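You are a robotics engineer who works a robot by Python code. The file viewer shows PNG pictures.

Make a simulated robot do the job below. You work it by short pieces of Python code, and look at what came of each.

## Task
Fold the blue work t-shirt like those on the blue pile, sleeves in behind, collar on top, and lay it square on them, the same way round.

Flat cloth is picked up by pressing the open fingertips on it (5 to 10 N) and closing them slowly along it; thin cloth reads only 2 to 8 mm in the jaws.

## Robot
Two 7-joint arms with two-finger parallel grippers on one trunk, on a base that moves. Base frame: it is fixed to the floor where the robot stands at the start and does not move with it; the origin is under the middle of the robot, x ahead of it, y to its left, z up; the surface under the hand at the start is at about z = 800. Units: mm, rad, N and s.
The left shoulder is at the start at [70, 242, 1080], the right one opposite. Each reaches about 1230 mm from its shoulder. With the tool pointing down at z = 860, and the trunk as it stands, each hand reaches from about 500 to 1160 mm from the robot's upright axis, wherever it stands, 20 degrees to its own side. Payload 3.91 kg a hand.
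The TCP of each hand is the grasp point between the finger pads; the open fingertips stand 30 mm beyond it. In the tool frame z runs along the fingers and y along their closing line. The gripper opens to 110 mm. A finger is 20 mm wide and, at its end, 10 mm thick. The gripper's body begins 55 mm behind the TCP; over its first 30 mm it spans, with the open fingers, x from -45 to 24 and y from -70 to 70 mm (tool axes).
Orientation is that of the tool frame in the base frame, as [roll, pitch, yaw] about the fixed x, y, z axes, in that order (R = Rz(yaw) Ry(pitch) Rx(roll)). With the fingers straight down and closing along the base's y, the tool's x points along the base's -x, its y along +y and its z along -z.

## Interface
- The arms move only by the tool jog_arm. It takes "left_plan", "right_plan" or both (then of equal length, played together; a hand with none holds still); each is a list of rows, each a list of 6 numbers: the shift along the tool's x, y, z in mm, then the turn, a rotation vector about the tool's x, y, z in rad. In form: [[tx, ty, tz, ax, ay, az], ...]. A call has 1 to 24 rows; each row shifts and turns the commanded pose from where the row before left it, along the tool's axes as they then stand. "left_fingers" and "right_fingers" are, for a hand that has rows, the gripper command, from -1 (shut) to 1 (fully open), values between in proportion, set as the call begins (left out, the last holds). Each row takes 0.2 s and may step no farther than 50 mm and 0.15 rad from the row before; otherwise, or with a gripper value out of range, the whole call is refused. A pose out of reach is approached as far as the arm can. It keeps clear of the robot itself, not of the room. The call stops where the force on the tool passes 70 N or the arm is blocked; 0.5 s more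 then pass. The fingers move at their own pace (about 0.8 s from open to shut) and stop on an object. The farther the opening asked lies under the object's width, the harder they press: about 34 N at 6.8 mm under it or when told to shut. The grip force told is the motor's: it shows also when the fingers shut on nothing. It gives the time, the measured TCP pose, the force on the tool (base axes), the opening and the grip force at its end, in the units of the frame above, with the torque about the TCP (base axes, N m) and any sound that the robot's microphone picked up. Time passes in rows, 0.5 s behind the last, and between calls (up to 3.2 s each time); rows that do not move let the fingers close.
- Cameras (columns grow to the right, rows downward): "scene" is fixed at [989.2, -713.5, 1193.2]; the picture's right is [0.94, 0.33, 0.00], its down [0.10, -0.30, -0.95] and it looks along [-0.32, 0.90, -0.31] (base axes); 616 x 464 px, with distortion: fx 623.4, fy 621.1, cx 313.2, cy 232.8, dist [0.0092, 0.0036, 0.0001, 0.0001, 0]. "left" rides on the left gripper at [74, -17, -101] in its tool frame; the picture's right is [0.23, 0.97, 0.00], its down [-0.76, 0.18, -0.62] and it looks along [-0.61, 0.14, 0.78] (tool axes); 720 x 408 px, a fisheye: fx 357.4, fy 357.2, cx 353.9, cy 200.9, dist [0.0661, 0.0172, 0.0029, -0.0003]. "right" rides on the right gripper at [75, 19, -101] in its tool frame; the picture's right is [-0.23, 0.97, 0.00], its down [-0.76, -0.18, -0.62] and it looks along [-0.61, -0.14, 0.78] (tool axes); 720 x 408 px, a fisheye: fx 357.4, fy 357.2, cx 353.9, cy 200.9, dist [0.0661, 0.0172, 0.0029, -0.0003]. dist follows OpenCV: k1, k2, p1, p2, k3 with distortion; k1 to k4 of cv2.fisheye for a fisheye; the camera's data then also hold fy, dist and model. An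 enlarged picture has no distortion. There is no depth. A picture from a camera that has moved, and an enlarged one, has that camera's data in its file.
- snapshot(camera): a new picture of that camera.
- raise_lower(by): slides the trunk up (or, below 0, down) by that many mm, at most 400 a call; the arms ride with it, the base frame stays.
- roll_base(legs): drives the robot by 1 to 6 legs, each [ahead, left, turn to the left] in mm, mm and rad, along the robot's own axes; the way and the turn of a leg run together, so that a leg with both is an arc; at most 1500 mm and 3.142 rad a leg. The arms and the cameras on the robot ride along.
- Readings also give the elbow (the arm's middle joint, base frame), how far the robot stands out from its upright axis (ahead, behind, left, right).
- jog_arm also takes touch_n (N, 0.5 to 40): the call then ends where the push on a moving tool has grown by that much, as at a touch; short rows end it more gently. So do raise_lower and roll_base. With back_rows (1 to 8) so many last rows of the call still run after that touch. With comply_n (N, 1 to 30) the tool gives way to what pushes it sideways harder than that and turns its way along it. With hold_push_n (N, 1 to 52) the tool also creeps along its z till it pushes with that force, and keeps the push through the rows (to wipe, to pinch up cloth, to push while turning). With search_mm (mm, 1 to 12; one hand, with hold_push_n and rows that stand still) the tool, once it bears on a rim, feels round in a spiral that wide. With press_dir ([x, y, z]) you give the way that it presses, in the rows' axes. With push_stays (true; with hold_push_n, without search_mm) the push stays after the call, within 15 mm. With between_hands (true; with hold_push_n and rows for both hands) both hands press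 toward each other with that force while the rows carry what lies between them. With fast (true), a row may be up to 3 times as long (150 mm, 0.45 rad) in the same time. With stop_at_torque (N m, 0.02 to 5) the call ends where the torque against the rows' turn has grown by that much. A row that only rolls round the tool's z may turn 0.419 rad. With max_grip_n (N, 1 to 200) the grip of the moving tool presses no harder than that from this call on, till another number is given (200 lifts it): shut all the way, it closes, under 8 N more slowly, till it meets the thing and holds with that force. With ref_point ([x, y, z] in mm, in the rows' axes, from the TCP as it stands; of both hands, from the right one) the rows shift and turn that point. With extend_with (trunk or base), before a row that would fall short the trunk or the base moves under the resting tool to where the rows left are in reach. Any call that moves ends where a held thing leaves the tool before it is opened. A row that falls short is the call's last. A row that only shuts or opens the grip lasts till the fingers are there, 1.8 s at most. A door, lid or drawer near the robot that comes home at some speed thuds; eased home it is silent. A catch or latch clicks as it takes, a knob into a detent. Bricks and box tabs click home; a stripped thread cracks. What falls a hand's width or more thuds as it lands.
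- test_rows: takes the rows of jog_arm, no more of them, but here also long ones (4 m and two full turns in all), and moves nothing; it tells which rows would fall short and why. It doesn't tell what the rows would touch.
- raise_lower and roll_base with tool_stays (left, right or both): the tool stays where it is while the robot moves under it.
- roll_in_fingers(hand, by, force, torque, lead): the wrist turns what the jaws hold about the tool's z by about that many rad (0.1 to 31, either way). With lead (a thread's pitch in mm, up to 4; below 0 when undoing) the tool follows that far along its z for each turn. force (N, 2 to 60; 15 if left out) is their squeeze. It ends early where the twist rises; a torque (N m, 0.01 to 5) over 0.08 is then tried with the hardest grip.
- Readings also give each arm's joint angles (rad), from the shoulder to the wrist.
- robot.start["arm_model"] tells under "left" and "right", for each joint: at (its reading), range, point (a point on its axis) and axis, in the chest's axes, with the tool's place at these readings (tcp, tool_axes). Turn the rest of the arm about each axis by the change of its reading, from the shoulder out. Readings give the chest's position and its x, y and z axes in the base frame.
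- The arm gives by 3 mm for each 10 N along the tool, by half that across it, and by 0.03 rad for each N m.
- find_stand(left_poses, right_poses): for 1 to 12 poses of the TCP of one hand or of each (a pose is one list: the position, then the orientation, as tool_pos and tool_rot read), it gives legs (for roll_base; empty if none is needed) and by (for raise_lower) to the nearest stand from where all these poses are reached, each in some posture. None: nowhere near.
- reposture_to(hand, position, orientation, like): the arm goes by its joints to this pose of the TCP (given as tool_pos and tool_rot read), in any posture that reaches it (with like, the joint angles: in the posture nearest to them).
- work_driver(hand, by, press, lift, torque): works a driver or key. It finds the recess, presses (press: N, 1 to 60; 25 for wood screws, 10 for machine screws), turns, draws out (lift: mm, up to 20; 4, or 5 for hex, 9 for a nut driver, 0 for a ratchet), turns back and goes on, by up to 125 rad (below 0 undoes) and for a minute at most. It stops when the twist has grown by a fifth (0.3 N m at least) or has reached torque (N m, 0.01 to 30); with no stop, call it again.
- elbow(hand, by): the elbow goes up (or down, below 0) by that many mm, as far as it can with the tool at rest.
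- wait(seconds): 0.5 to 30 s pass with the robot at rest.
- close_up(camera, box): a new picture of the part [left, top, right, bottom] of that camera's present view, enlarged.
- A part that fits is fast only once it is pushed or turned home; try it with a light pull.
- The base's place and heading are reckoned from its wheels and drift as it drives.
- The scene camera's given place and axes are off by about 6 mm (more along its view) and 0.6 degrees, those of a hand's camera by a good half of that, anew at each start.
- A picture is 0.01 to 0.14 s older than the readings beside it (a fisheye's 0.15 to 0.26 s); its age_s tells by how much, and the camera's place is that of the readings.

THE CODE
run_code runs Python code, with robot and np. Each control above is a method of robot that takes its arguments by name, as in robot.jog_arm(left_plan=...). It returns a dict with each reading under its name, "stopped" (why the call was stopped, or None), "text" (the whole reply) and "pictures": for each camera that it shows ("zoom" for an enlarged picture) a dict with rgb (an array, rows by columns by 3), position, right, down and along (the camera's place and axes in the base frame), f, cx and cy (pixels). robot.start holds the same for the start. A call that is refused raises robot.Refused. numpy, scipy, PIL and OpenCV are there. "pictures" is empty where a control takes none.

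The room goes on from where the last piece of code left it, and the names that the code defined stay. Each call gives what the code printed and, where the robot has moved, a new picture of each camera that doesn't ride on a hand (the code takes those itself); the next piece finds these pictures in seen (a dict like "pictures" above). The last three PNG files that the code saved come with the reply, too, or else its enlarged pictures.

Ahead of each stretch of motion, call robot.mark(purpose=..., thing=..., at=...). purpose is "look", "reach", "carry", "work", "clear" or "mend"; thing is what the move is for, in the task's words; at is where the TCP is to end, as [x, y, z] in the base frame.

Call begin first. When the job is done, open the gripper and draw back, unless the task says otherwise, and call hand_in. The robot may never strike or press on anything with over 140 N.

Request:
begin()

```text
The code runs in /workdir/runs/start0.
time_s: 0.0
left_tool_pos: [600.6, 225.3, 1126.8]
left_tool_rot: [3.142, 0.0, -3.142]
left_force: [0.0, 0.0, 0.0]
left_wrist_torque: [0.0, 0.0, 0.0]
left_gripper_width: 109.9
left_gripper_force: 0.1
left_joint angles: [1.573, 0.897, -1.044, 2.122, -1.281, 2.011, -1.852]
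left_elbow: [433.0, 644.9, 1099.0]
right_tool_pos: [693.6, -255.6, 1104.9]
right_tool_rot: [-3.141, 0.0, -3.14]
right_force: [0.0, 0.0, 0.0]
right_wrist_torque: [0.0, 0.0, 0.0]
right_gripper_width: 109.9
right_gripper_force: 0.0
right_joint angles: [1.529, 0.874, -1.072, 1.937, -1.428, 2.011, -2.056]
right_elbow: [443.0, -635.9, 1082.0]
trunk travel left (down, up): [-525.0, 415.0]
robot x, y, heading: [0.5, -1.3, 0.001]
stands out: [760.0, 270.0, 740.0, 730.0]
chest position: [9.8, -0.1, 1079.2]
chest axes: [[1.0, 0.0, -0.0091], [0.0, 1.0, 0.0001], [0.0091, -0.0001, 1.0]]
at 0 s; pictures: scene
```

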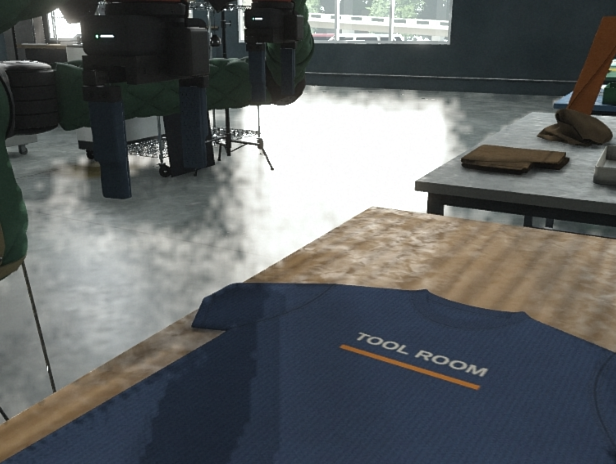

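```python
from PIL import Image
import cv2, json
print(robot.start.keys())
for c in ['left','right','scene']:
    r=robot.snapshot(camera=c)
    p=r['pictures'][c]
    print(c,{k:v for k,v in p.items() if k!='rgb'})
    Image.fromarray(p['rgb']).resize((p['rgb'].shape[1]*2,p['rgb'].shape[0]*2),Image.LANCZOS).save(f'{c}.png')
print(robot.start['arm_model'])
```

```text
dict_keys(['stopped', 'text', 'time_s', 'left_tool_pos', 'left_tool_rot', 'left_force', 'left_wrist_torque', 'left_gripper_width', 'left_gripper_force', 'left_joint angles', 'left_elbow', 'right_tool_pos', 'right_tool_rot', 'right_force', 'right_wrist_torque', 'right_gripper_width', 'right_gripper_force', 'right_joint angles', 'right_elbow', 'trunk travel left (down, up)', 'robot x, y, heading', 'stands out', 'chest position', 'chest axes', 'pictures', 'arm_model'])
left {'position': array([ 526.7,  208.6, 1228. ]), 'right': array([-2.307e-01,  9.730e-01, -3.000e-04]), 'down': array([0.7609, 0.1806, 0.6232]), 'along': array([ 0.6065,  0.1436, -0.7821]), 'f': 357.4, 'cx': 353.9, 'cy': 200.9, 'fy': 357.2, 'dist': array([ 0.0661,  0.0172,  0.0029, -0.0003]), 'model': 'fisheye', 'age_s': 0.191}
right {'position': array([ 618.5, -236.3, 1206.2]), 'right': array([2.241e-01, 9.746e-01, 7.000e-04]), 'down': array([ 0.7619, -0.1757,  0.6234]), 'along': array([ 0.6078, -0.1391, -0.7819]), 'f': 357.4, 'cx': 353.9, 'cy': 200.9, 'fy': 357.2, 'dist': array([ 0.0661,  0.0172,  0.0029, -0.0003]), 'model': 'fisheye', 'age_s': 0.218}
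scene {'position': array([ 989.2, -713.5, 1193.2]), 'right': array([0.9434, 0.3317, 0.    ]), 'down': array([ 0.1038, -0.2953, -0.9497]), 'along': array([-0.315,  0.896, -0.313]), 'f': 623.4, 'cx': 313.2, 'cy': 232.8, 'fy': 621.1, 'dist': array([0.0092, 0.0036, 0.0001, 0.0001, 0.    ]), 'model': 'radial', 'age_s': 0.074}
{'left': {'at': [1.57219, 0.89692, -1.04388, 2.12302, -1.28194, 2.01097, -1.85092], 'range': [[-1.15192, 2.96706], [-0.40143, 2.56563], [-2.56563, 2.56563], [0.03491, 2.51327], [-2.86234, 2.86234], [-2.00713, 2.00713], [-3.00197, 3.00197]], 'point': [[60.1, 155.9, 1.3], [60.1, 242.6, 1.3], [161.4, 369.3, 2.3], [422.5, 645.1, 23.7], [494.1, 520.5, 102.7], [576.7, 225.5, 248.9], [577.6, 225.5, 193.9]], 'axis': [[0.0, -1.0, 0.0001], [-0.0104, 0.0001, 0.9999], [-0.624, -0.7814, -0.0065], [0.402, -0.3139, -0.8602], [-0.2432, 0.8691, -0.4308], [0.9607, 0.2771, 0.0166], [-0.0174, 0.0004, 0.9998]], 'slides': [False, False, False, False, False, False, False], 'tcp': [580.0, 225.4, 58.9], 'tool_axes': [[-0.9998, -0.0006, -0.0174], [-0.0006, 1.0, -0.0004], [0.0174, -0.0004, -0.9998]]}, 'right': {'at': [1.52891, 0.87389, -1.07163, 1.93801, -1.42803, 2.01149, -2.05582], 'range': [[-1.15192, 2.96706], [-0.40143, 2.56563], [-2.56563, 2.56563], [0.03491, 2.51327], [-2.86234, 2.86234], [-2.00713, 2.00713], [-3.00197, 3.00197]], 'point': [[60.1, -155.8, 1.3], [60.1, -242.4, 1.3], [164.2, -366.8, -2.1], [432.6, -636.2, 6.9], [529.9, -527.3, 81.5], [669.9, -255.3, 228.7], [670.9, -255.3, 173.7]], 'axis': [[0.0, -1.0, 0.0001], [-0.0327, -0.0001, -0.9995], [0.6415, -0.7669, -0.0209], [-0.3382, -0.3072, 0.8895], [0.4124, 0.8013, 0.4335], [-0.8854, 0.4645, -0.0163], [0.0181, -0.0007, -0.9998]], 'slides': [False, False, False, False, False, False, False], 'tcp': [673.3, -255.4,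 38.7], 'tool_axes': [[-0.9998, -0.002, -0.0181], [-0.002, 1.0, -0.0007], [0.0181, -0.0007, -0.9998]]}}
at 0 s; pictures: left.png, right.png, scene.png
```

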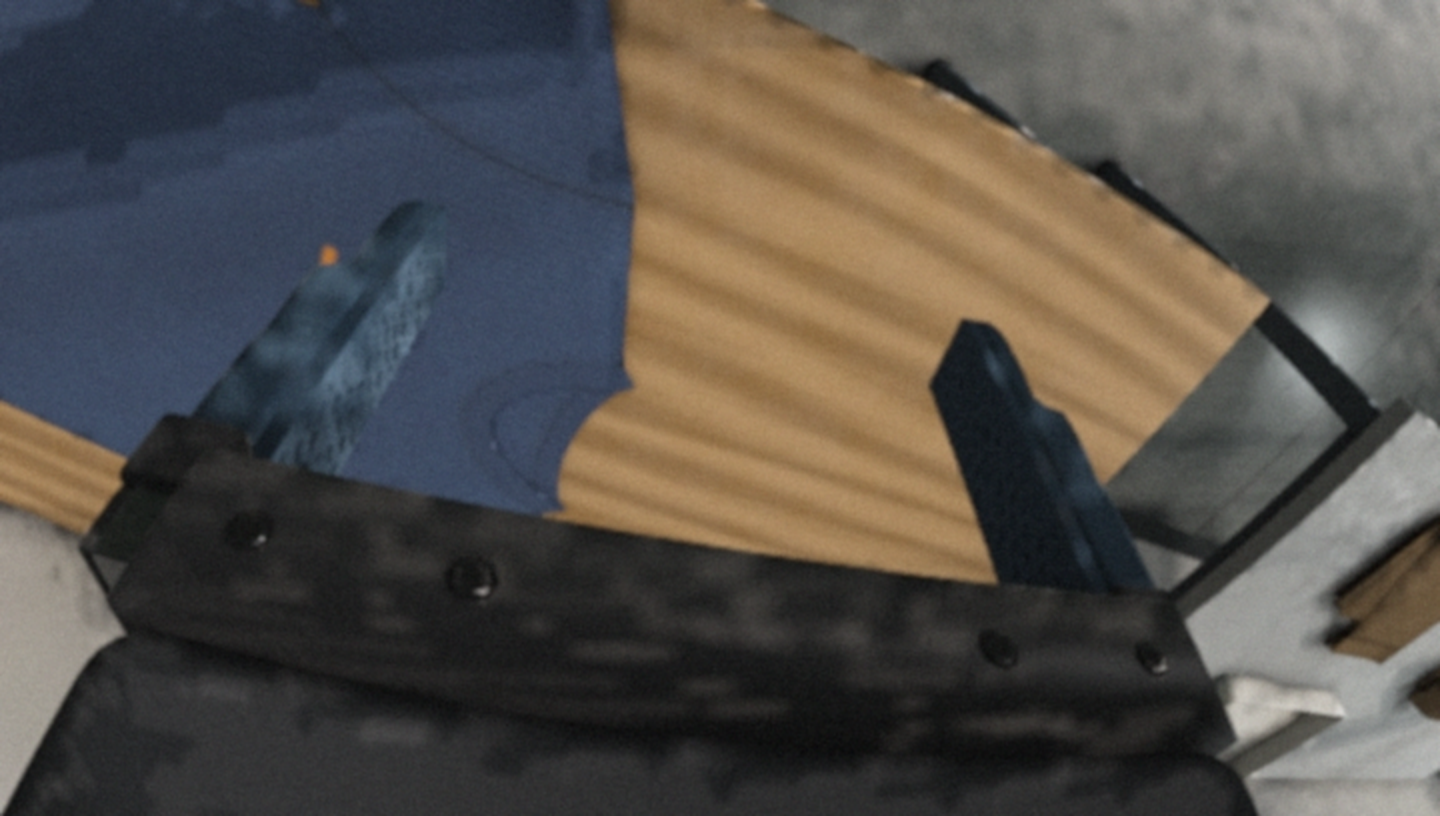

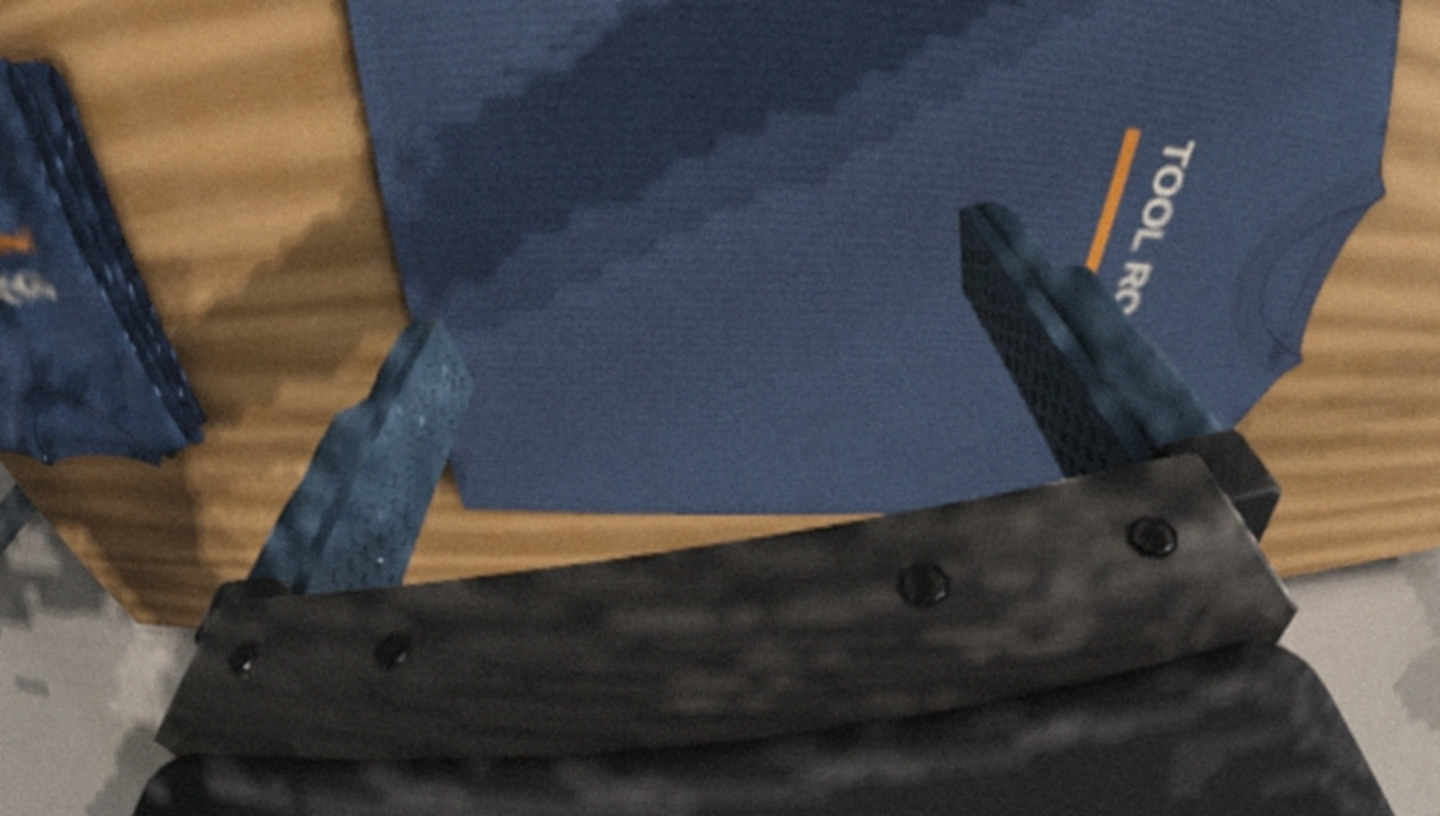

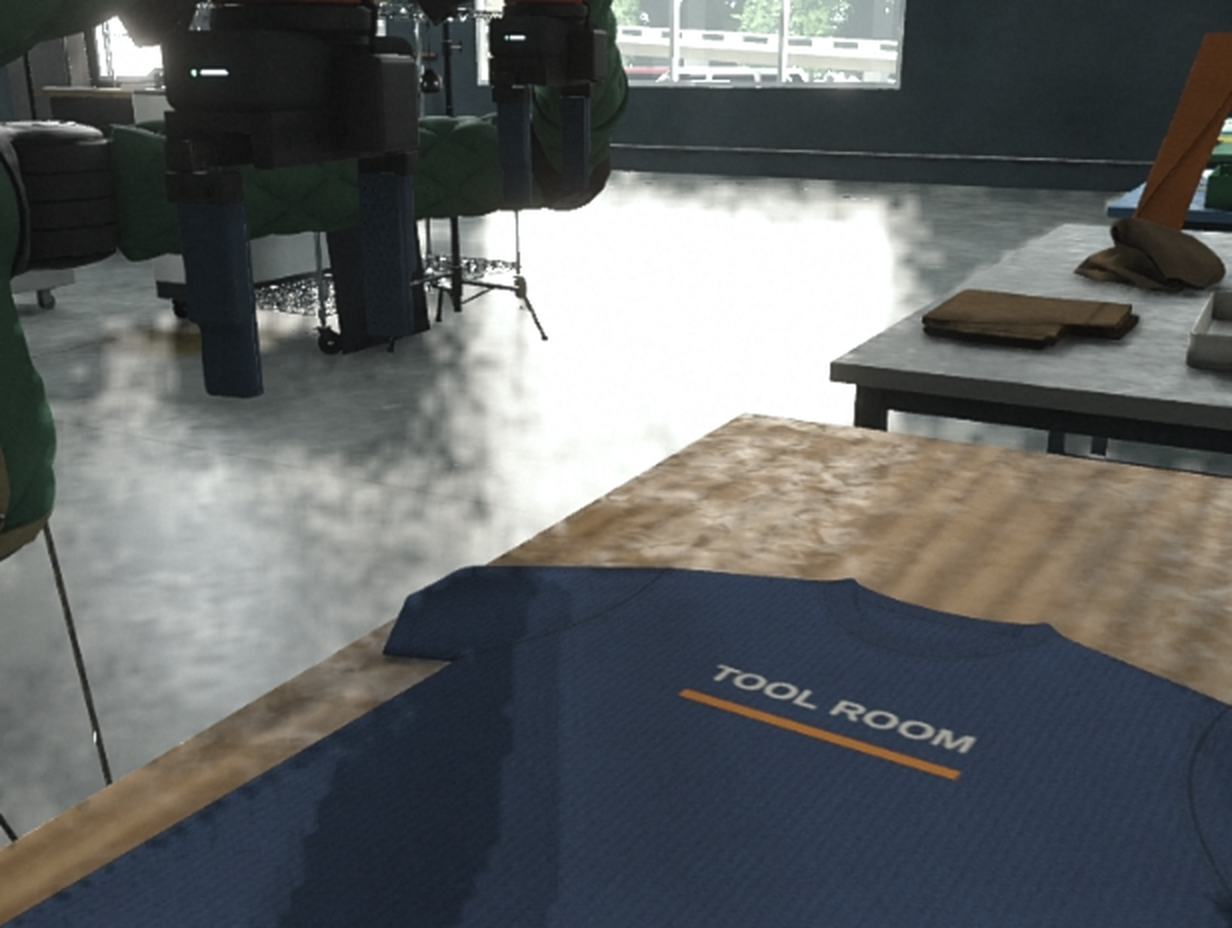

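```python
from scipy.spatial.transform import Rotation as Rot
def proj(p,P):
    P=np.asarray(P,float); d=P-p['position']
    x=d@p['right']; y=d@p['down']; z=d@p['along']
    fy=p.get('fy',p['f']); dist=p.get('dist',None); m=p.get('model',None)
    if m=='fisheye':
        r=np.hypot(x,y)+1e-9; th=np.arctan2(r,z); k=dist
        td=th*(1+k[0]*th**2+k[1]*th**4+k[2]*th**6+k[3]*th**8)
        u=p['cx']+p['f']*td*x/r; v=p['cy']+fy*td*y/r
        bad=th>1.5
    else:
        a=x/z;b=y/z
        if dist is not None and len(dist)>=4:
            r2=a*a+b*b; s=1+dist[0]*r2+dist[1]*r2*r2
            a,b=a*s+2*dist[2]*a*b+dist[3]*(r2+2*a*a), b*s+dist[2]*(r2+2*b*b)+2*dist[3]*a*b
        u=p['cx']+p['f']*a; v=p['cy']+fy*b; bad=z<=1
    u=np.where(bad,-1e4,u)
    return np.stack([u,v],-1)
def ray(p,u,v):
    fy=p.get('fy',p['f']); a=(u-p['cx'])/p['f']; b=(v-p['cy'])/fy; m=p.get('model',None); k=p.get('dist',None)
    if m=='fisheye':
        td=np.hypot(a,b)+1e-12; th=td
        for i in range(30): th=td/(1+k[0]*th**2+k[1]*th**4+k[2]*th**6+k[3]*th**8)
        d=np.array([np.sin(th)*a/td,np.sin(th)*b/td,np.cos(th)])
    else:
        x,y=a,b
        if k is not None and len(k)>=4:
            for i in range(10):
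                r2=x*x+y*y; s=1+k[0]*r2+k[1]*r2*r2; x=a/s;y=b/s
        d=np.array([x,y,1.]); d/=np.linalg.norm(d)
    return d[0]*p['right']+d[1]*p['down']+d[2]*p['along']
def unp(p,u,v,z=800):
    d=ray(p,u,v); t=(z-p['position'][2])/d[2]; return p['position']+t*d
def tri(obs):
    A=np.zeros((3,3));b=np.zeros(3)
    for p,u,v in obs:
        d=ray(p,u,v);M=np.eye(3)-np.outer(d,d);A+=M;b+=M@p['position']
    X=np.linalg.solve(A,b)
    return X,[np.round(proj(p,X)-[u,v],1) for p,u,v in obs]
def ortho(p,z=800,xr=(300,1400),yr=(-1100,700),s=0.8,grid=100,name=None,gain=1.0):
    # picture: up=+x, left=+y
    W=int((yr[1]-yr[0])*s);H=int((xr[1]-xr[0])*s)
    Y,X=np.meshgrid(yr[1]-np.arange(W)/s,xr[1]-np.arange(H)/s)
    uv=proj(p,np.stack([X,Y,np.full_like(X,z)],-1)).astype(np.float32)
    im=cv2.remap(p['rgb'],uv[...,0],uv[...,1],cv2.INTER_CUBIC)
    im=np.clip(im.astype(float)*gain,0,255).astype(np.uint8)
    if grid:
        ov=im.copy()
        for x in range(int(np.ceil(xr[0]/grid)*grid),xr[1]+1,grid):
            r=int((xr[1]-x)*s);cv2.line(ov,(0,r),(W,r),(255,255,0),1);cv2.putText(im,str(x),(2,r-2),0,0.45,(255,255,255),1);cv2.putText(ov,str(x),(2,r-2),0,0.45,(255,255,255),1)
        for y in range(int(np.ceil(yr[0]/grid)*grid),yr[1]+1,grid):
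            c=int((yr[1]-y)*s);cv2.line(ov,(c,0),(c,H),(255,255,0),1);cv2.putText(im,str(y),(c+2,12),0,0.45,(255,255,255),1);cv2.putText(ov,str(y),(c+2,12),0,0.45,(255,255,255),1)
        im=cv2.addWeighted(im,0.72,ov,0.28,0)
    if name: Image.fromarray(im).save(name)
    return im
def snap(c): return robot.snapshot(camera=c)['pictures'][c]
P0={c:snap(c) for c in ['left','right','scene']}
for c in P0: ortho(P0[c],name=f'o_{c}.png',gain=1.3)
```

```text
at 0 s; pictures: o_left.png, o_right.png, o_scene.png
```

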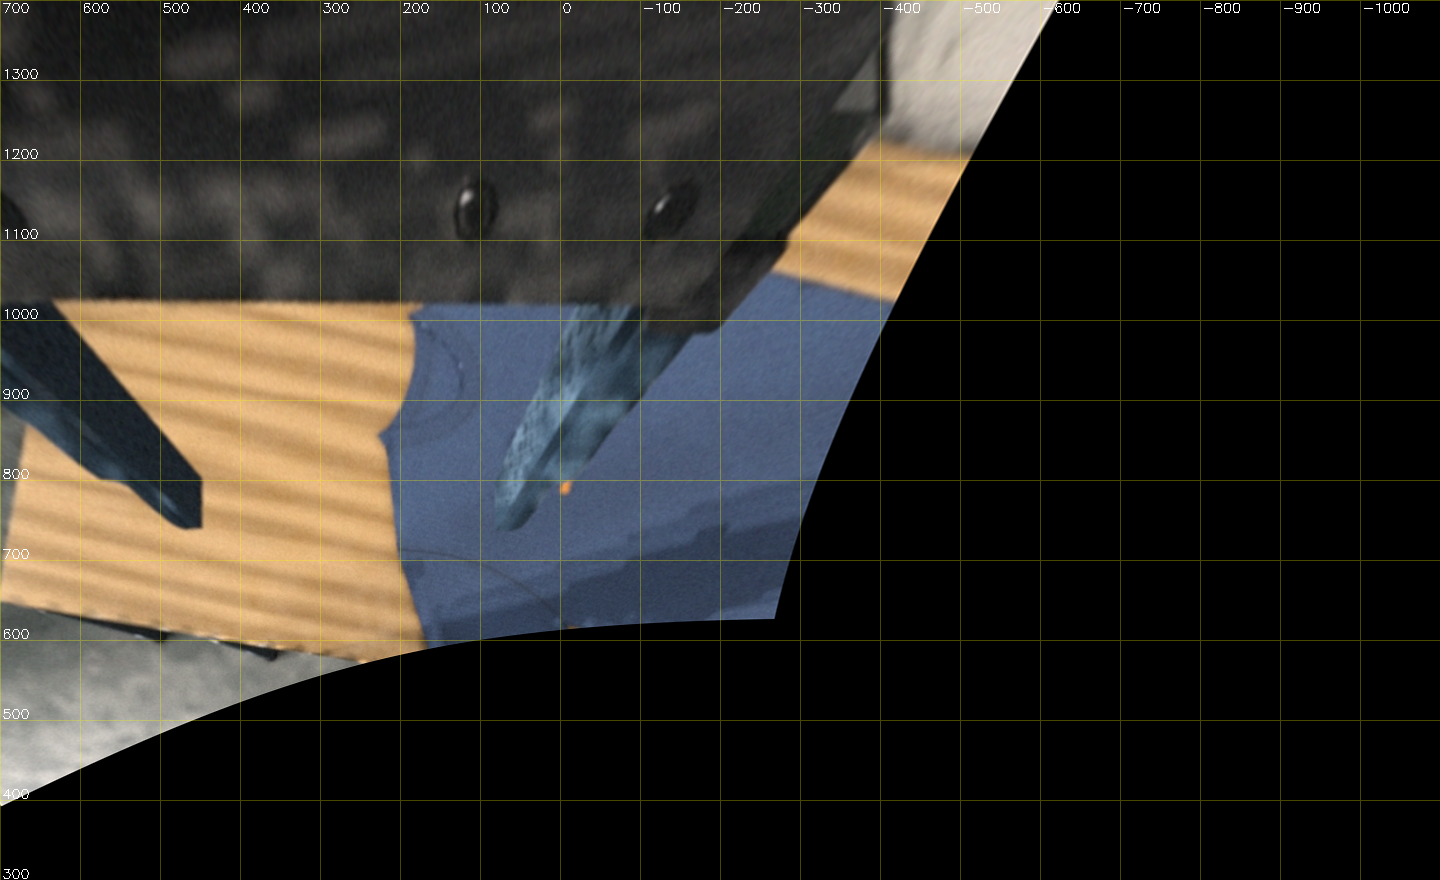

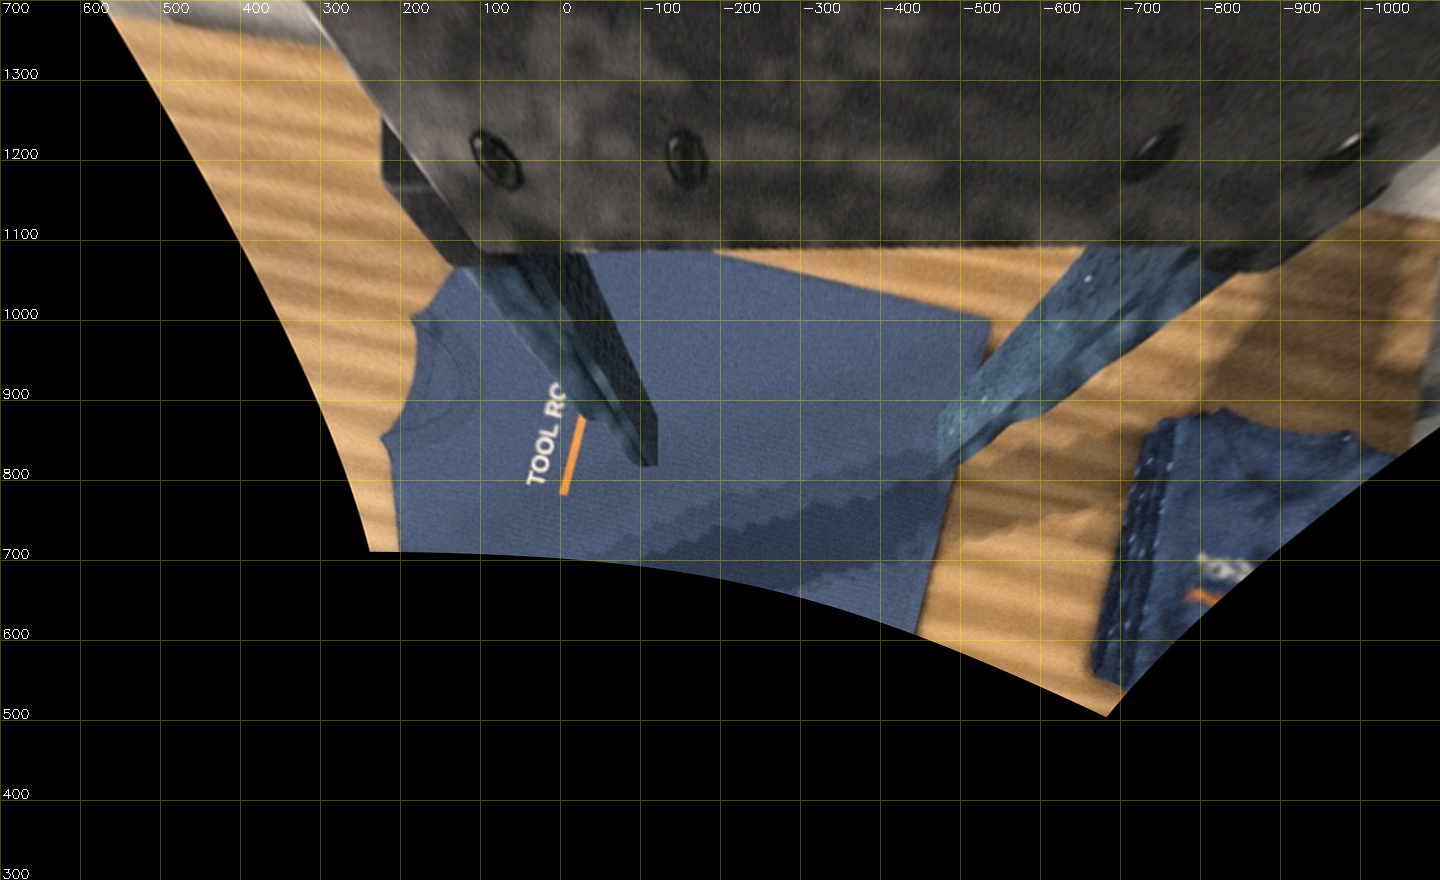

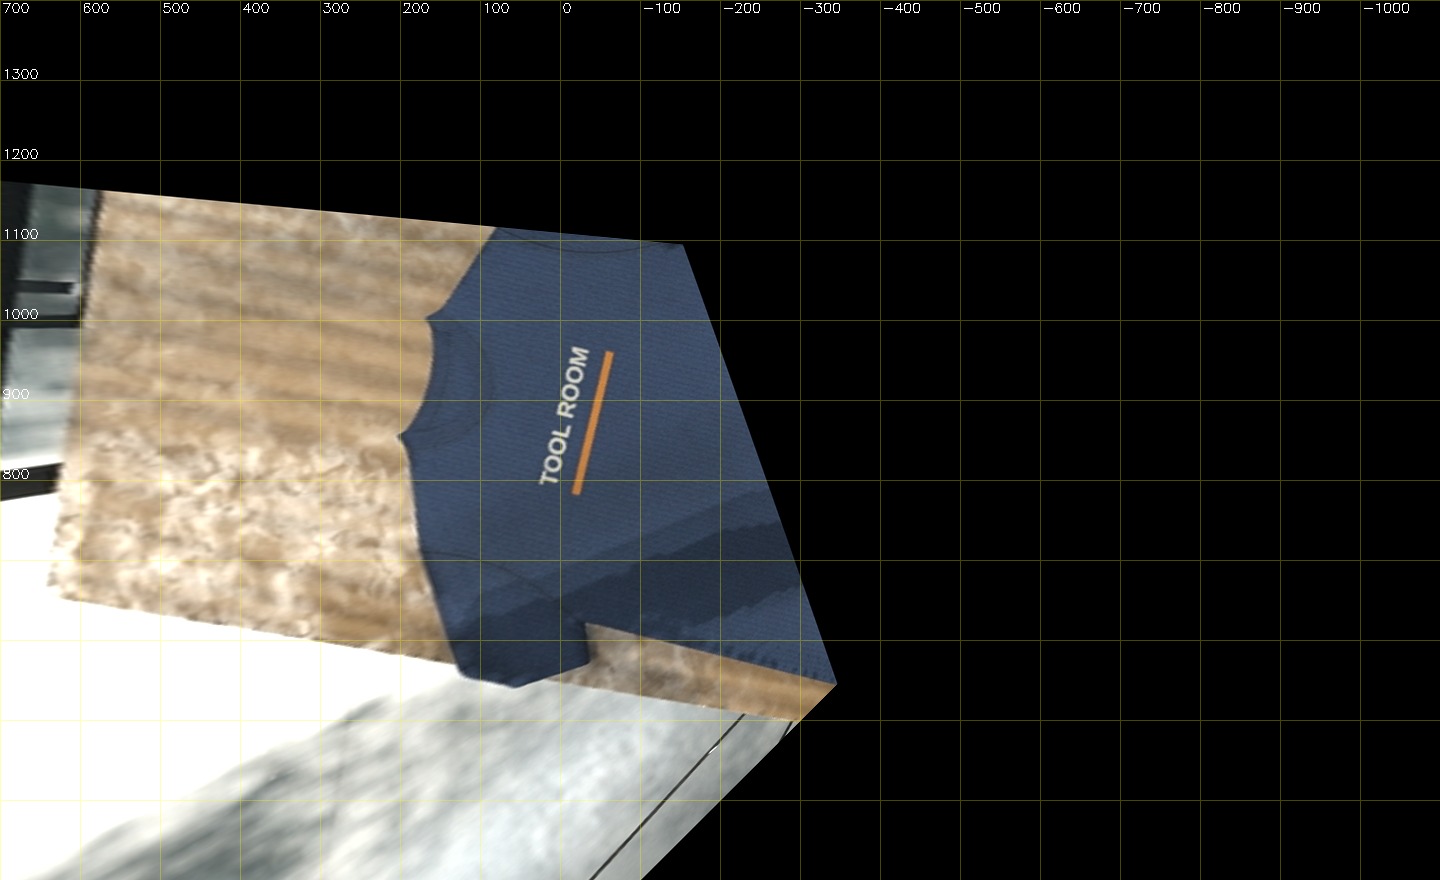

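```python
def zoom(c,box,name=None,gain=1.0):
    p=robot.close_up(camera=c,box=list(map(int,box)))['pictures']['zoom']
    if name: Image.fromarray(np.clip(p['rgb']*float(gain),0,255).astype(np.uint8)).save(name)
    return p
z1=zoom('right',[0,10,200,260],'z1.png',1.4)
z2=zoom('scene',[400,260,560,360],'z2.png',1.8)
z3=zoom('scene',[170,260,330,360],'z3.png',1.8)
print({k:v for k,v in z1.items() if k!='rgb'},z1['rgb'].shape)
```

```text
{'position': array([ 618.5, -236.3, 1206.2]), 'right': array([2.241e-01, 9.746e-01, 7.000e-04]), 'down': array([ 0.7619, -0.1757,  0.6234]), 'along': array([ 0.6078, -0.1391, -0.7819]), 'f': 709.7, 'cx': 1041.6, 'cy': 561.0, 'age_s': 0.218} (720, 720, 3)
at 0 s; pictures: z1.png, z2.png, z3.png
```

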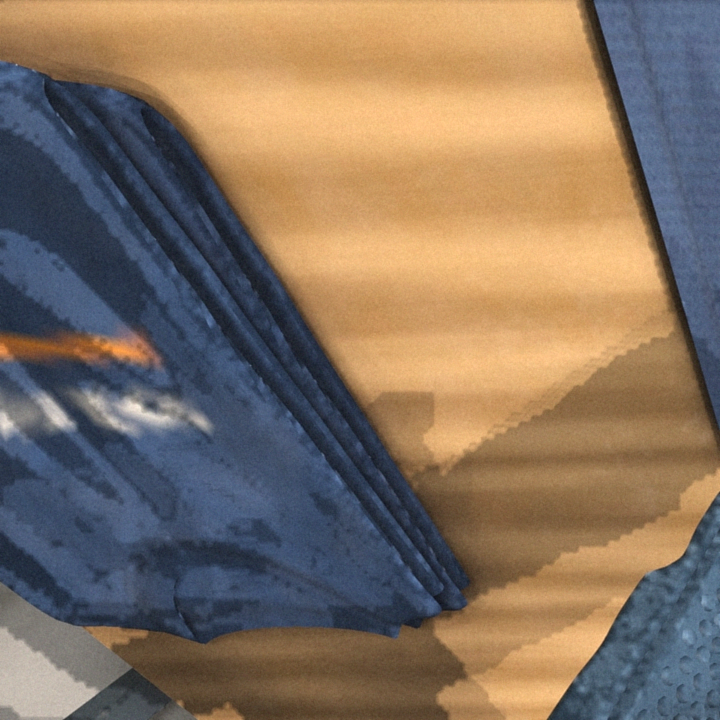

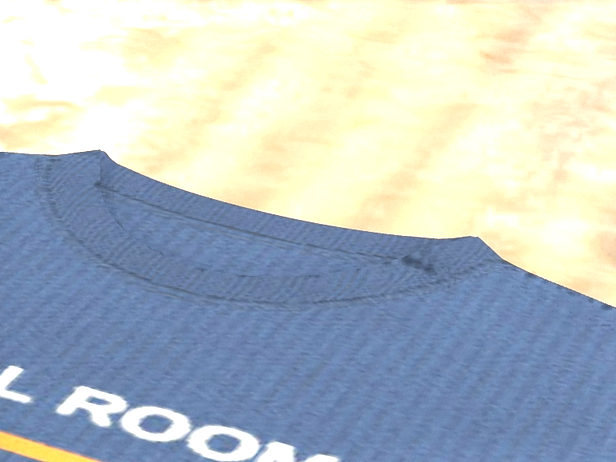

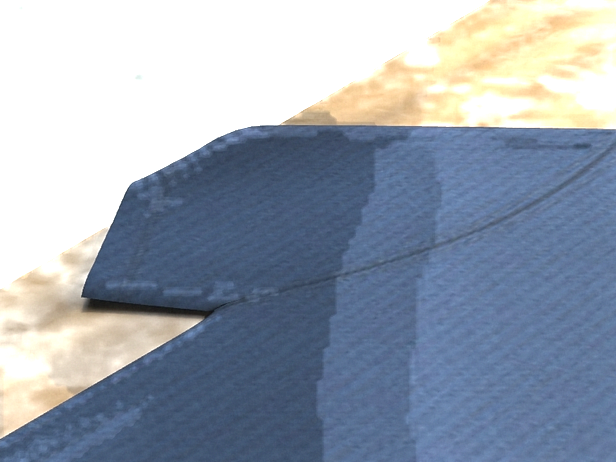

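```python
L,R_,S=P0['left'],P0['right'],P0['scene']
# near neck point
print('near neck',tri([(L,634/2-.25,386/2-.25),(R_,1385/2-.25,195/2-.25),(S,851/2-.25,577/2-.25)]))
print('near neck LR',tri([(L,634/2-.25,386/2-.25),(R_,1385/2-.25,195/2-.25)]))
print('far neck',tri([(R_,1301/2-.25,363/2-.25),(S,1047/2-.25,623/2-.25)]))
print('orange',tri([(L,329/2-.25,247/2-.25),(R_,1133/2-.25,128/2-.25),(S,683/2-.25,692/2-.25)]))
print('orange LR',tri([(L,329/2-.25,247/2-.25),(R_,1133/2-.25,128/2-.25)]))
print('table corner',tri([(L,1270/2-.25,302/2-.25),(S,745/2-.25,414/2-.25)]))
for z in (795,800,805,810):
    print(z,'hem far',unp(R_,466/2,508/2,z).round(), 'hem',unp(R_,346/2,2,z).round(),'nn',unp(R_,1385/2,195/2,z).round(),unp(L,634/2,386/2,z).round(),unp(S,851/2,577/2,z).round())
ortho(z1,z=800,xr=(450,1000),yr=(-1100,-500),s=1.5,grid=50,name='a.png',gain=1.4)
ortho(z1,z=840,xr=(450,1000),yr=(-1100,-500),s=1.5,grid=50,name='b.png',gain=1.4)
```

```text
near neck (array([855.48694876, 228.11841467, 795.20869217]), [array([-0.2, -2.4]), array([-1.3, -1.2]), array([ 2.9, -2.5])])
near neck LR (array([857.30054747, 229.28717772, 797.4779849 ]), [array([ 0.2, -0.4]), array([-0. ,  0.5])])
far neck (array([1005.66564952,  188.93463234,  794.29609964]), [array([-1.3, -1.8]), array([ 1.7, -2. ])])
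orange (array([782.5780673 ,  -5.57152408, 796.68778919]), [array([ 0.8, -2. ]), array([-2.6,  0.1]), array([ 2.2, -2.7])])
orange LR (array([781.96052678,  -4.28371455, 801.59293065]), [array([ 0.1, -0.7]), array([0.2, 0.8])])
table corner (array([648.03527924, 712.2434898 , 785.62103119]), [array([-1. , -5.8]), array([ 3.2, -2.4])])
795 hem far [1006. -541.  795.] hem [ 610. -445.  795.] nn [858. 233. 795.] [860. 230. 795.] [853. 216. 795.]
800 hem far [1001. -537.  800.] hem [ 610. -442.  800.] nn [856. 227. 800.] [857. 229. 800.] [855. 204. 800.]
805 hem far [ 997. -534.  805.] hem [ 611. -440.  805.] nn [853. 221. 805.] [853. 229. 805.] [857. 193. 805.]
810 hem far [ 992. -530.  810.] hem [ 611. -437.  810.] nn [850. 215. 810.] [849. 229. 810.] [858. 181. 810.]
at 0 s; pictures: a.png, b.png
```

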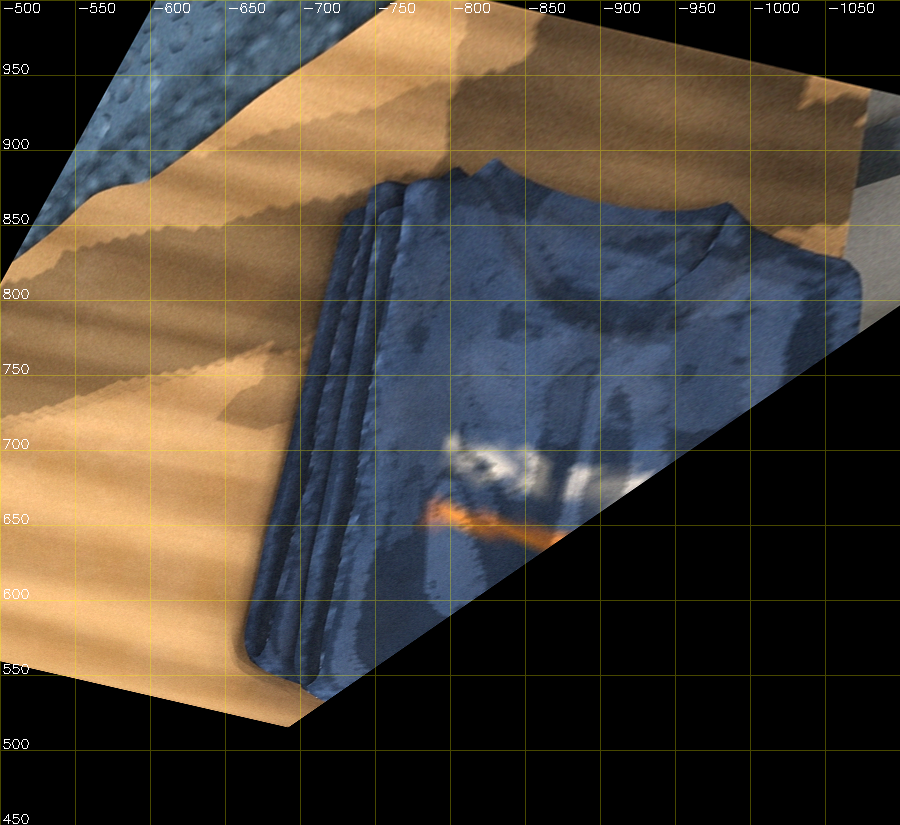

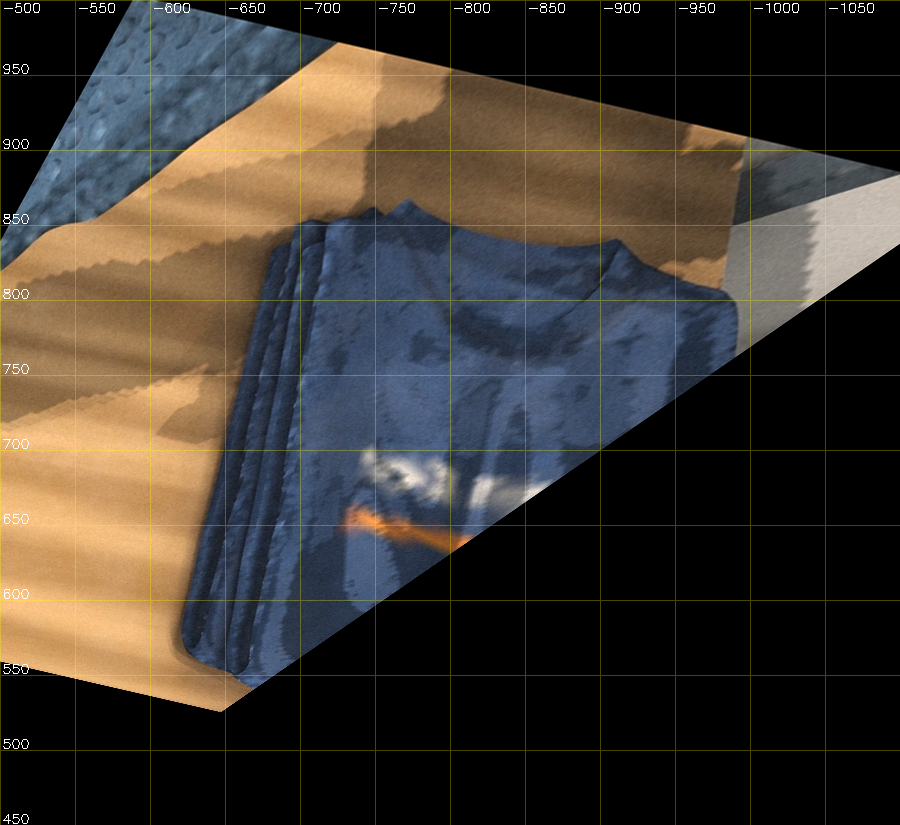

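```python
from scipy.spatial.transform import Slerp
D=np.pi/180
R0=np.array([[-1,0,0],[0,1,0],[0,0,-1.]])
def Rz(a): return Rot.from_euler('z',a).as_matrix()
def ori(psi,tilt=0,toward=0):
    # psi: heading (deg) in which the hand camera looks; the fingers lean by tilt (deg) toward heading 'toward'
    ax=np.array([np.sin(toward*D),-np.cos(toward*D),0])
    return Rot.from_rotvec(ax*tilt*D).as_matrix()@Rz(psi*D)@R0
ST=dict(robot.start)
def upd(r):
    for k,v in r.items():
        if k!='pictures': ST[k]=v
    return r
def cur(h): return np.array(ST[h+'_tool_pos'],float),Rot.from_euler('xyz',ST[h+'_tool_rot']).as_matrix()
def tip(h):
    p,R=cur(h); return p+30*R[:,2]
def T(tp,R): return (np.array(tp,float)-30*R[:,2],R)   # pose from the fingertip point
def torows(start,poses):
    p,R=start; rows=[]
    for q,Q in poses:
        rows.append([float(x) for x in np.r_[R.T@(q-p),Rot.from_matrix(R.T@Q).as_rotvec()]]); p,R=q,Q
    return rows
def lerp(a,b,n):
    s=Slerp([0,1],Rot.from_matrix([a[1],b[1]]))
    return [(a[0]+(b[0]-a[0])*t,s(t).as_matrix()) for t in np.arange(1,n+1)/n]
def show(r):
    print('t',r.get('time_s'),'stopped:',r.get('stopped'))
    for h in ('left','right'):
        print(' ',h,'tip',tip(h).round(1),'F',ST[h+'_force'],'w',ST[h+'_gripper_width'],'gf',ST[h+'_gripper_force'],'q',ST[h+'_joint angles'],'el',ST[h+'_elbow'])
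# table frame
TA=-9.2
ea=np.array([np.cos(TA*D),np.sin(TA*D),0]); eb=np.array([-np.sin(TA*D),np.cos(TA*D),0]); ez=np.array([0,0,1.])
def tb(a,b,z): return a*ea+b*eb+z*ez
def ab(p): return np.array([p[0]*ea[0]+p[1]*ea[1],p[0]*eb[0]+p[1]*eb[1]])
SA=-13.7
ev=np.array([np.cos(SA*D),np.sin(SA*D),0]); eu=np.array([-np.sin(SA*D),np.cos(SA*D),0]); O=np.array([930,208,0.])
def sh(v,u,z): return O+v*ev+u*eu+z*ez
print(ab(sh(143,-50,0)),ab(sh(143,-685,0)))
def virt(pose,base):   # pose as it would stand to the robot from a stand (a,b,heading)
    Rb=Rz(base[2]*D); return (Rb.T@(pose[0]-tb(base[0],base[1],0)),Rb.T@pose[1])
def test(lp,rp,base=None):
    kw={}
    for h,ps in (('left',lp),('right',rp)):
        if ps is None: continue
        if base is not None: ps=[virt(p,base) for p in ps]
        kw[h+'_plan']=torows(cur(h),ps)
    r=robot.test_rows(**kw); print(r['text']); return r
base=(130,0,-9.2)
lp=[T(sh(143,-50,850),ori(76)),T(sh(143,-50,797),ori(76)),T(tb(1050,300,1100),ori(78,25,TA)),T(tb(1220,300,1360),ori(81,50,TA)),T(tb(950,300,1080),ori(81,45,TA)),T(tb(677,300,810),ori(81,35,TA))]
rp=[T(sh(143,-685,850),ori(-104)),T(sh(143,-685,797),ori(-104)),T(tb(1050,-335,1100),ori(-102,25,TA)),T(tb(1220,-335,1360),ori(-99,50,TA)),T(tb(950,-335,1080),ori(-99,45,TA)),T(tb(677,-335,810),ori(-99,35,TA))]
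for base in [(0,0,0),(60,0,-9.2),(130,0,-9.2)]:
    print(base); r=test(lp,rp,base)
print(r.keys())
```

```text
[1023.41766342  292.94833031] [ 973.59613763 -340.09417661]
(0, 0, 0)
left hand would fall short: row 4, 5 (row 4: the arm is stretched; short by 114.0 mm and 0.157 rad; another posture of the arm reaches the last pose; with extend_with the robot looks for a place from which the rows are in reach)
(60, 0, -9.2)
every row is in reach
(130, 0, -9.2)
left hand would fall short: row 6 (row 6: joint 4 at its end (1 is at the shoulder); short by 58.0 mm and 0.017 rad; the last pose is in reach with the trunk moved by 100.0 mm; with extend_with the robot looks for a place from which the rows are in reach)
right hand would fall short: row 6 (row 6: joint 4 at its end (1 is at the shoulder); short by 45.0 mm and 0.017 rad; the last pose is in reach with the trunk moved by 100.0 mm; with extend_with the robot looks for a place from which the rows are in reach)
dict_keys(['stopped', 'text', 'left hand would fall short', 'right hand would fall short', 'pictures'])
at 0 s; pictures: scene
```

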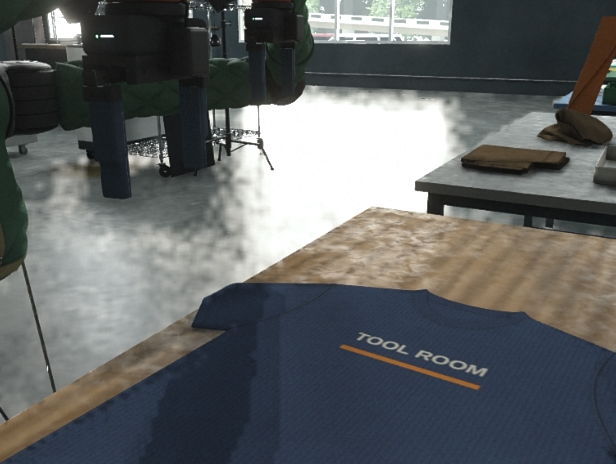

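```python
robot.mark(purpose="reach",thing="blue work t-shirt",at=[1057,128,830])
r=upd(robot.roll_base(legs=[[65,0,-9.2*D]])); show(r); print(r['text'])
P1={c:snap(c) for c in ['left','right','scene']}
for c in ['left','right']: ortho(P1[c],z=799,name=f'o_{c}.png',gain=1.3)
```

```text
t 1.7 stopped: None
  left tip [ 693.4  125.2 1096. ] F [-0.1, 0.0, -0.6] w 109.9 gf 0.1 q [1.571, 0.895, -1.044, 2.122, -1.281, 2.011, -1.85] el [592.0, 566.0, 1099.0]
  right tip [ 710.9 -363.7 1074.2] F [0.5, 0.1, 0.3] w 109.9 gf 0.1 q [1.529, 0.873, -1.072, 1.937, -1.428, 2.012, -2.056] el [404.0, -701.0, 1082.0]
time_s: 1.7
left_tool_pos: [693.5, 125.2, 1126.0]
left_tool_rot: [-3.142, -0.003, 2.988]
left_force: [-0.1, 0.0, -0.6]
left_wrist_torque: [-0.01, -0.02, 0.0]
left_gripper_width: 109.9
left_gripper_force: 0.1
left_joint angles: [1.571, 0.895, -1.044, 2.122, -1.281, 2.011, -1.85]
left_elbow: [592.0, 566.0, 1099.0]
right_tool_pos: [711.0, -363.7, 1104.2]
right_tool_rot: [3.142, -0.002, 2.988]
right_force: [0.5, 0.1, 0.3]
right_wrist_torque: [-0.02, 0.06, -0.01]
right_gripper_width: 109.9
right_gripper_force: 0.1
right_joint angles: [1.529, 0.873, -1.072, 1.937, -1.428, 2.012, -2.056]
right_elbow: [404.0, -701.0, 1082.0]
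trunk travel left (down, up): [-525.0, 415.0]
robot x, y, heading: [65.5, 1.1, -0.154]
stands out: [760.0, 270.0, 740.0, 730.0]
chest position: [74.7, -5.9, 1079.2]
chest axes: [[0.988, -0.1545, -0.0097], [0.1545, 0.988, 0.0002], [0.0095, -0.0017, 1.0]]
at 2 s; pictures: scene, o_left.png, o_right.png
```

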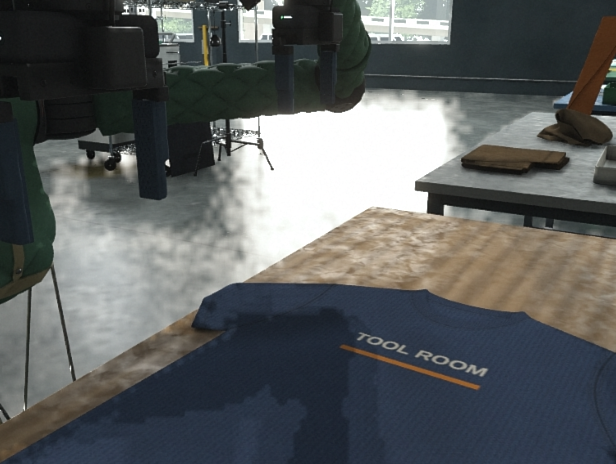

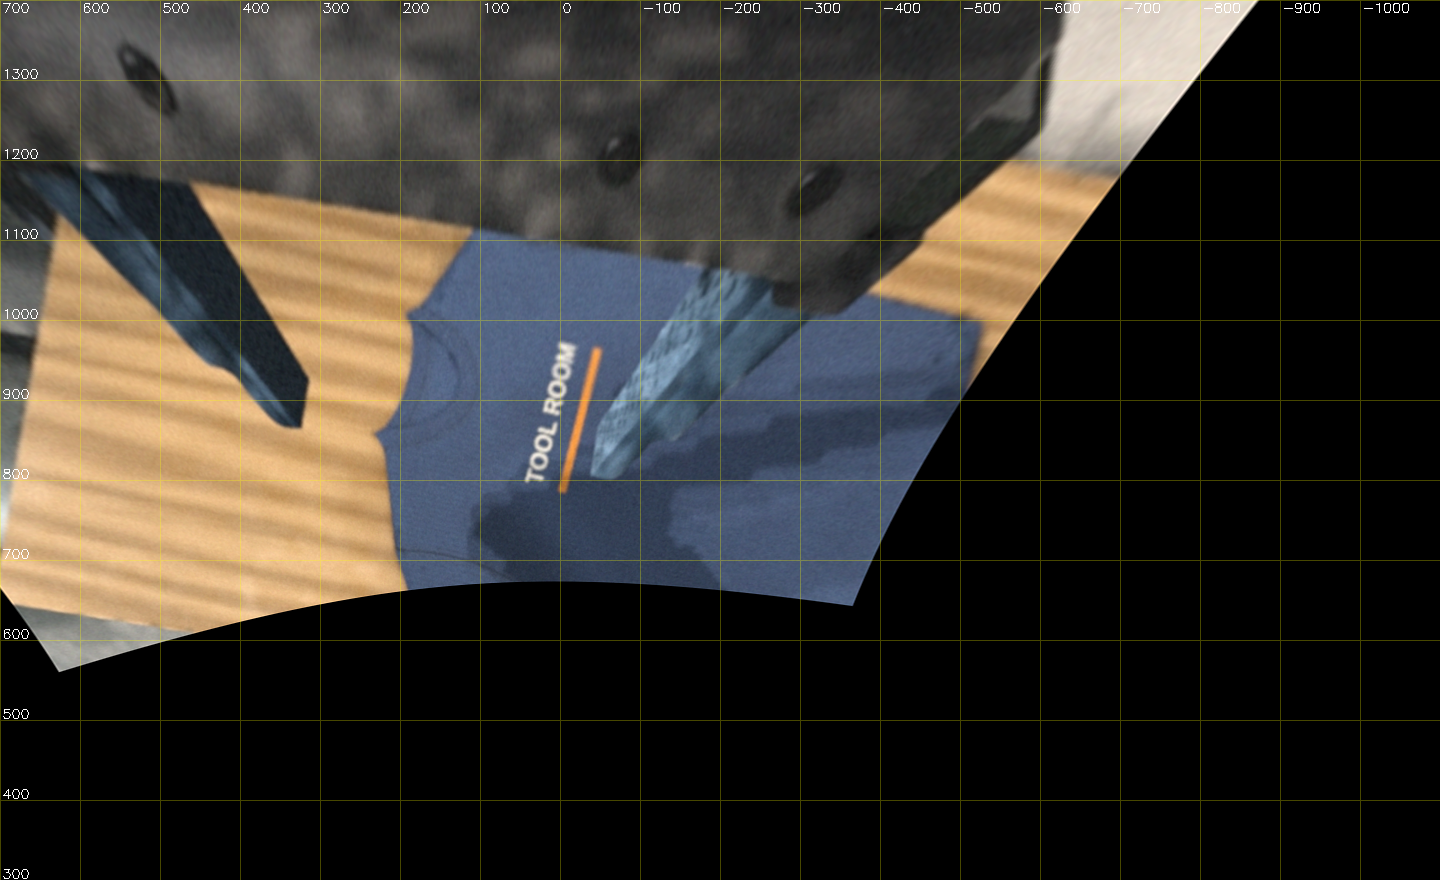

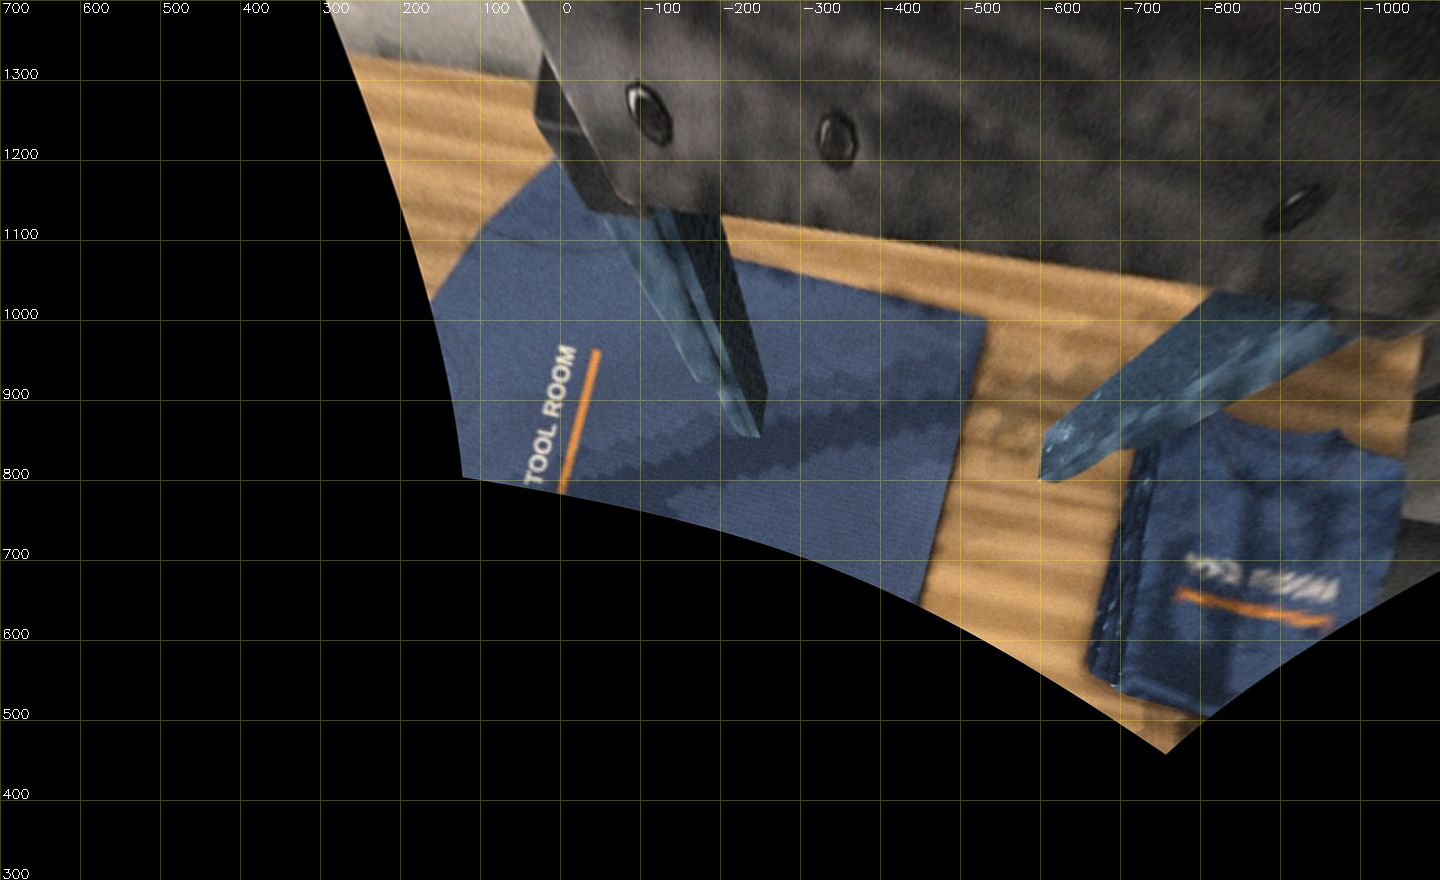

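```python
CAM={}
for h in ('left','right'):
    p,R=cur(h); c=P1[h]
    CAM[h]=dict(pos=R.T@(c['position']-p),right=R.T@c['right'],down=R.T@c['down'],along=R.T@c['along'])
def vcam(h,pose):
    p,R=pose; c=dict(P1[h]); k=CAM[h]
    c['position']=p+R@k['pos']
    for n in ('right','down','along'): c[n]=R@k[n]
    return c
pile=np.array([[865,-720,825],[805,-1000,825],[490,-935,825],[545,-665,825]],float)
for pos,psi,tl in [((790,-450,1060),-100,20),((780,-450,1070),-100,30),((760,-470,1080),-95,35),((780,-450,1060),-80,35)]:
    print(pos,psi,tl,proj(vcam('right',(np.array(pos,float),ori(psi,tl,psi))),pile).round().tolist())
```

```text
(790, -450, 1060) -100 20 [[470.0, 127.0], [456.0, 226.0], [298.0, 251.0], [237.0, 174.0]]
(780, -450, 1070) -100 30 [[467.0, 73.0], [450.0, 170.0], [294.0, 197.0], [232.0, 125.0]]
(760, -470, 1080) -95 35 [[459.0, 39.0], [430.0, 139.0], [269.0, 163.0], [209.0, 84.0]]
(780, -450, 1060) -80 35 [[395.0, 82.0], [353.0, 168.0], [191.0, 177.0], [143.0, 95.0]]
at 2 s; pictures: none, as the robot has not moved
```

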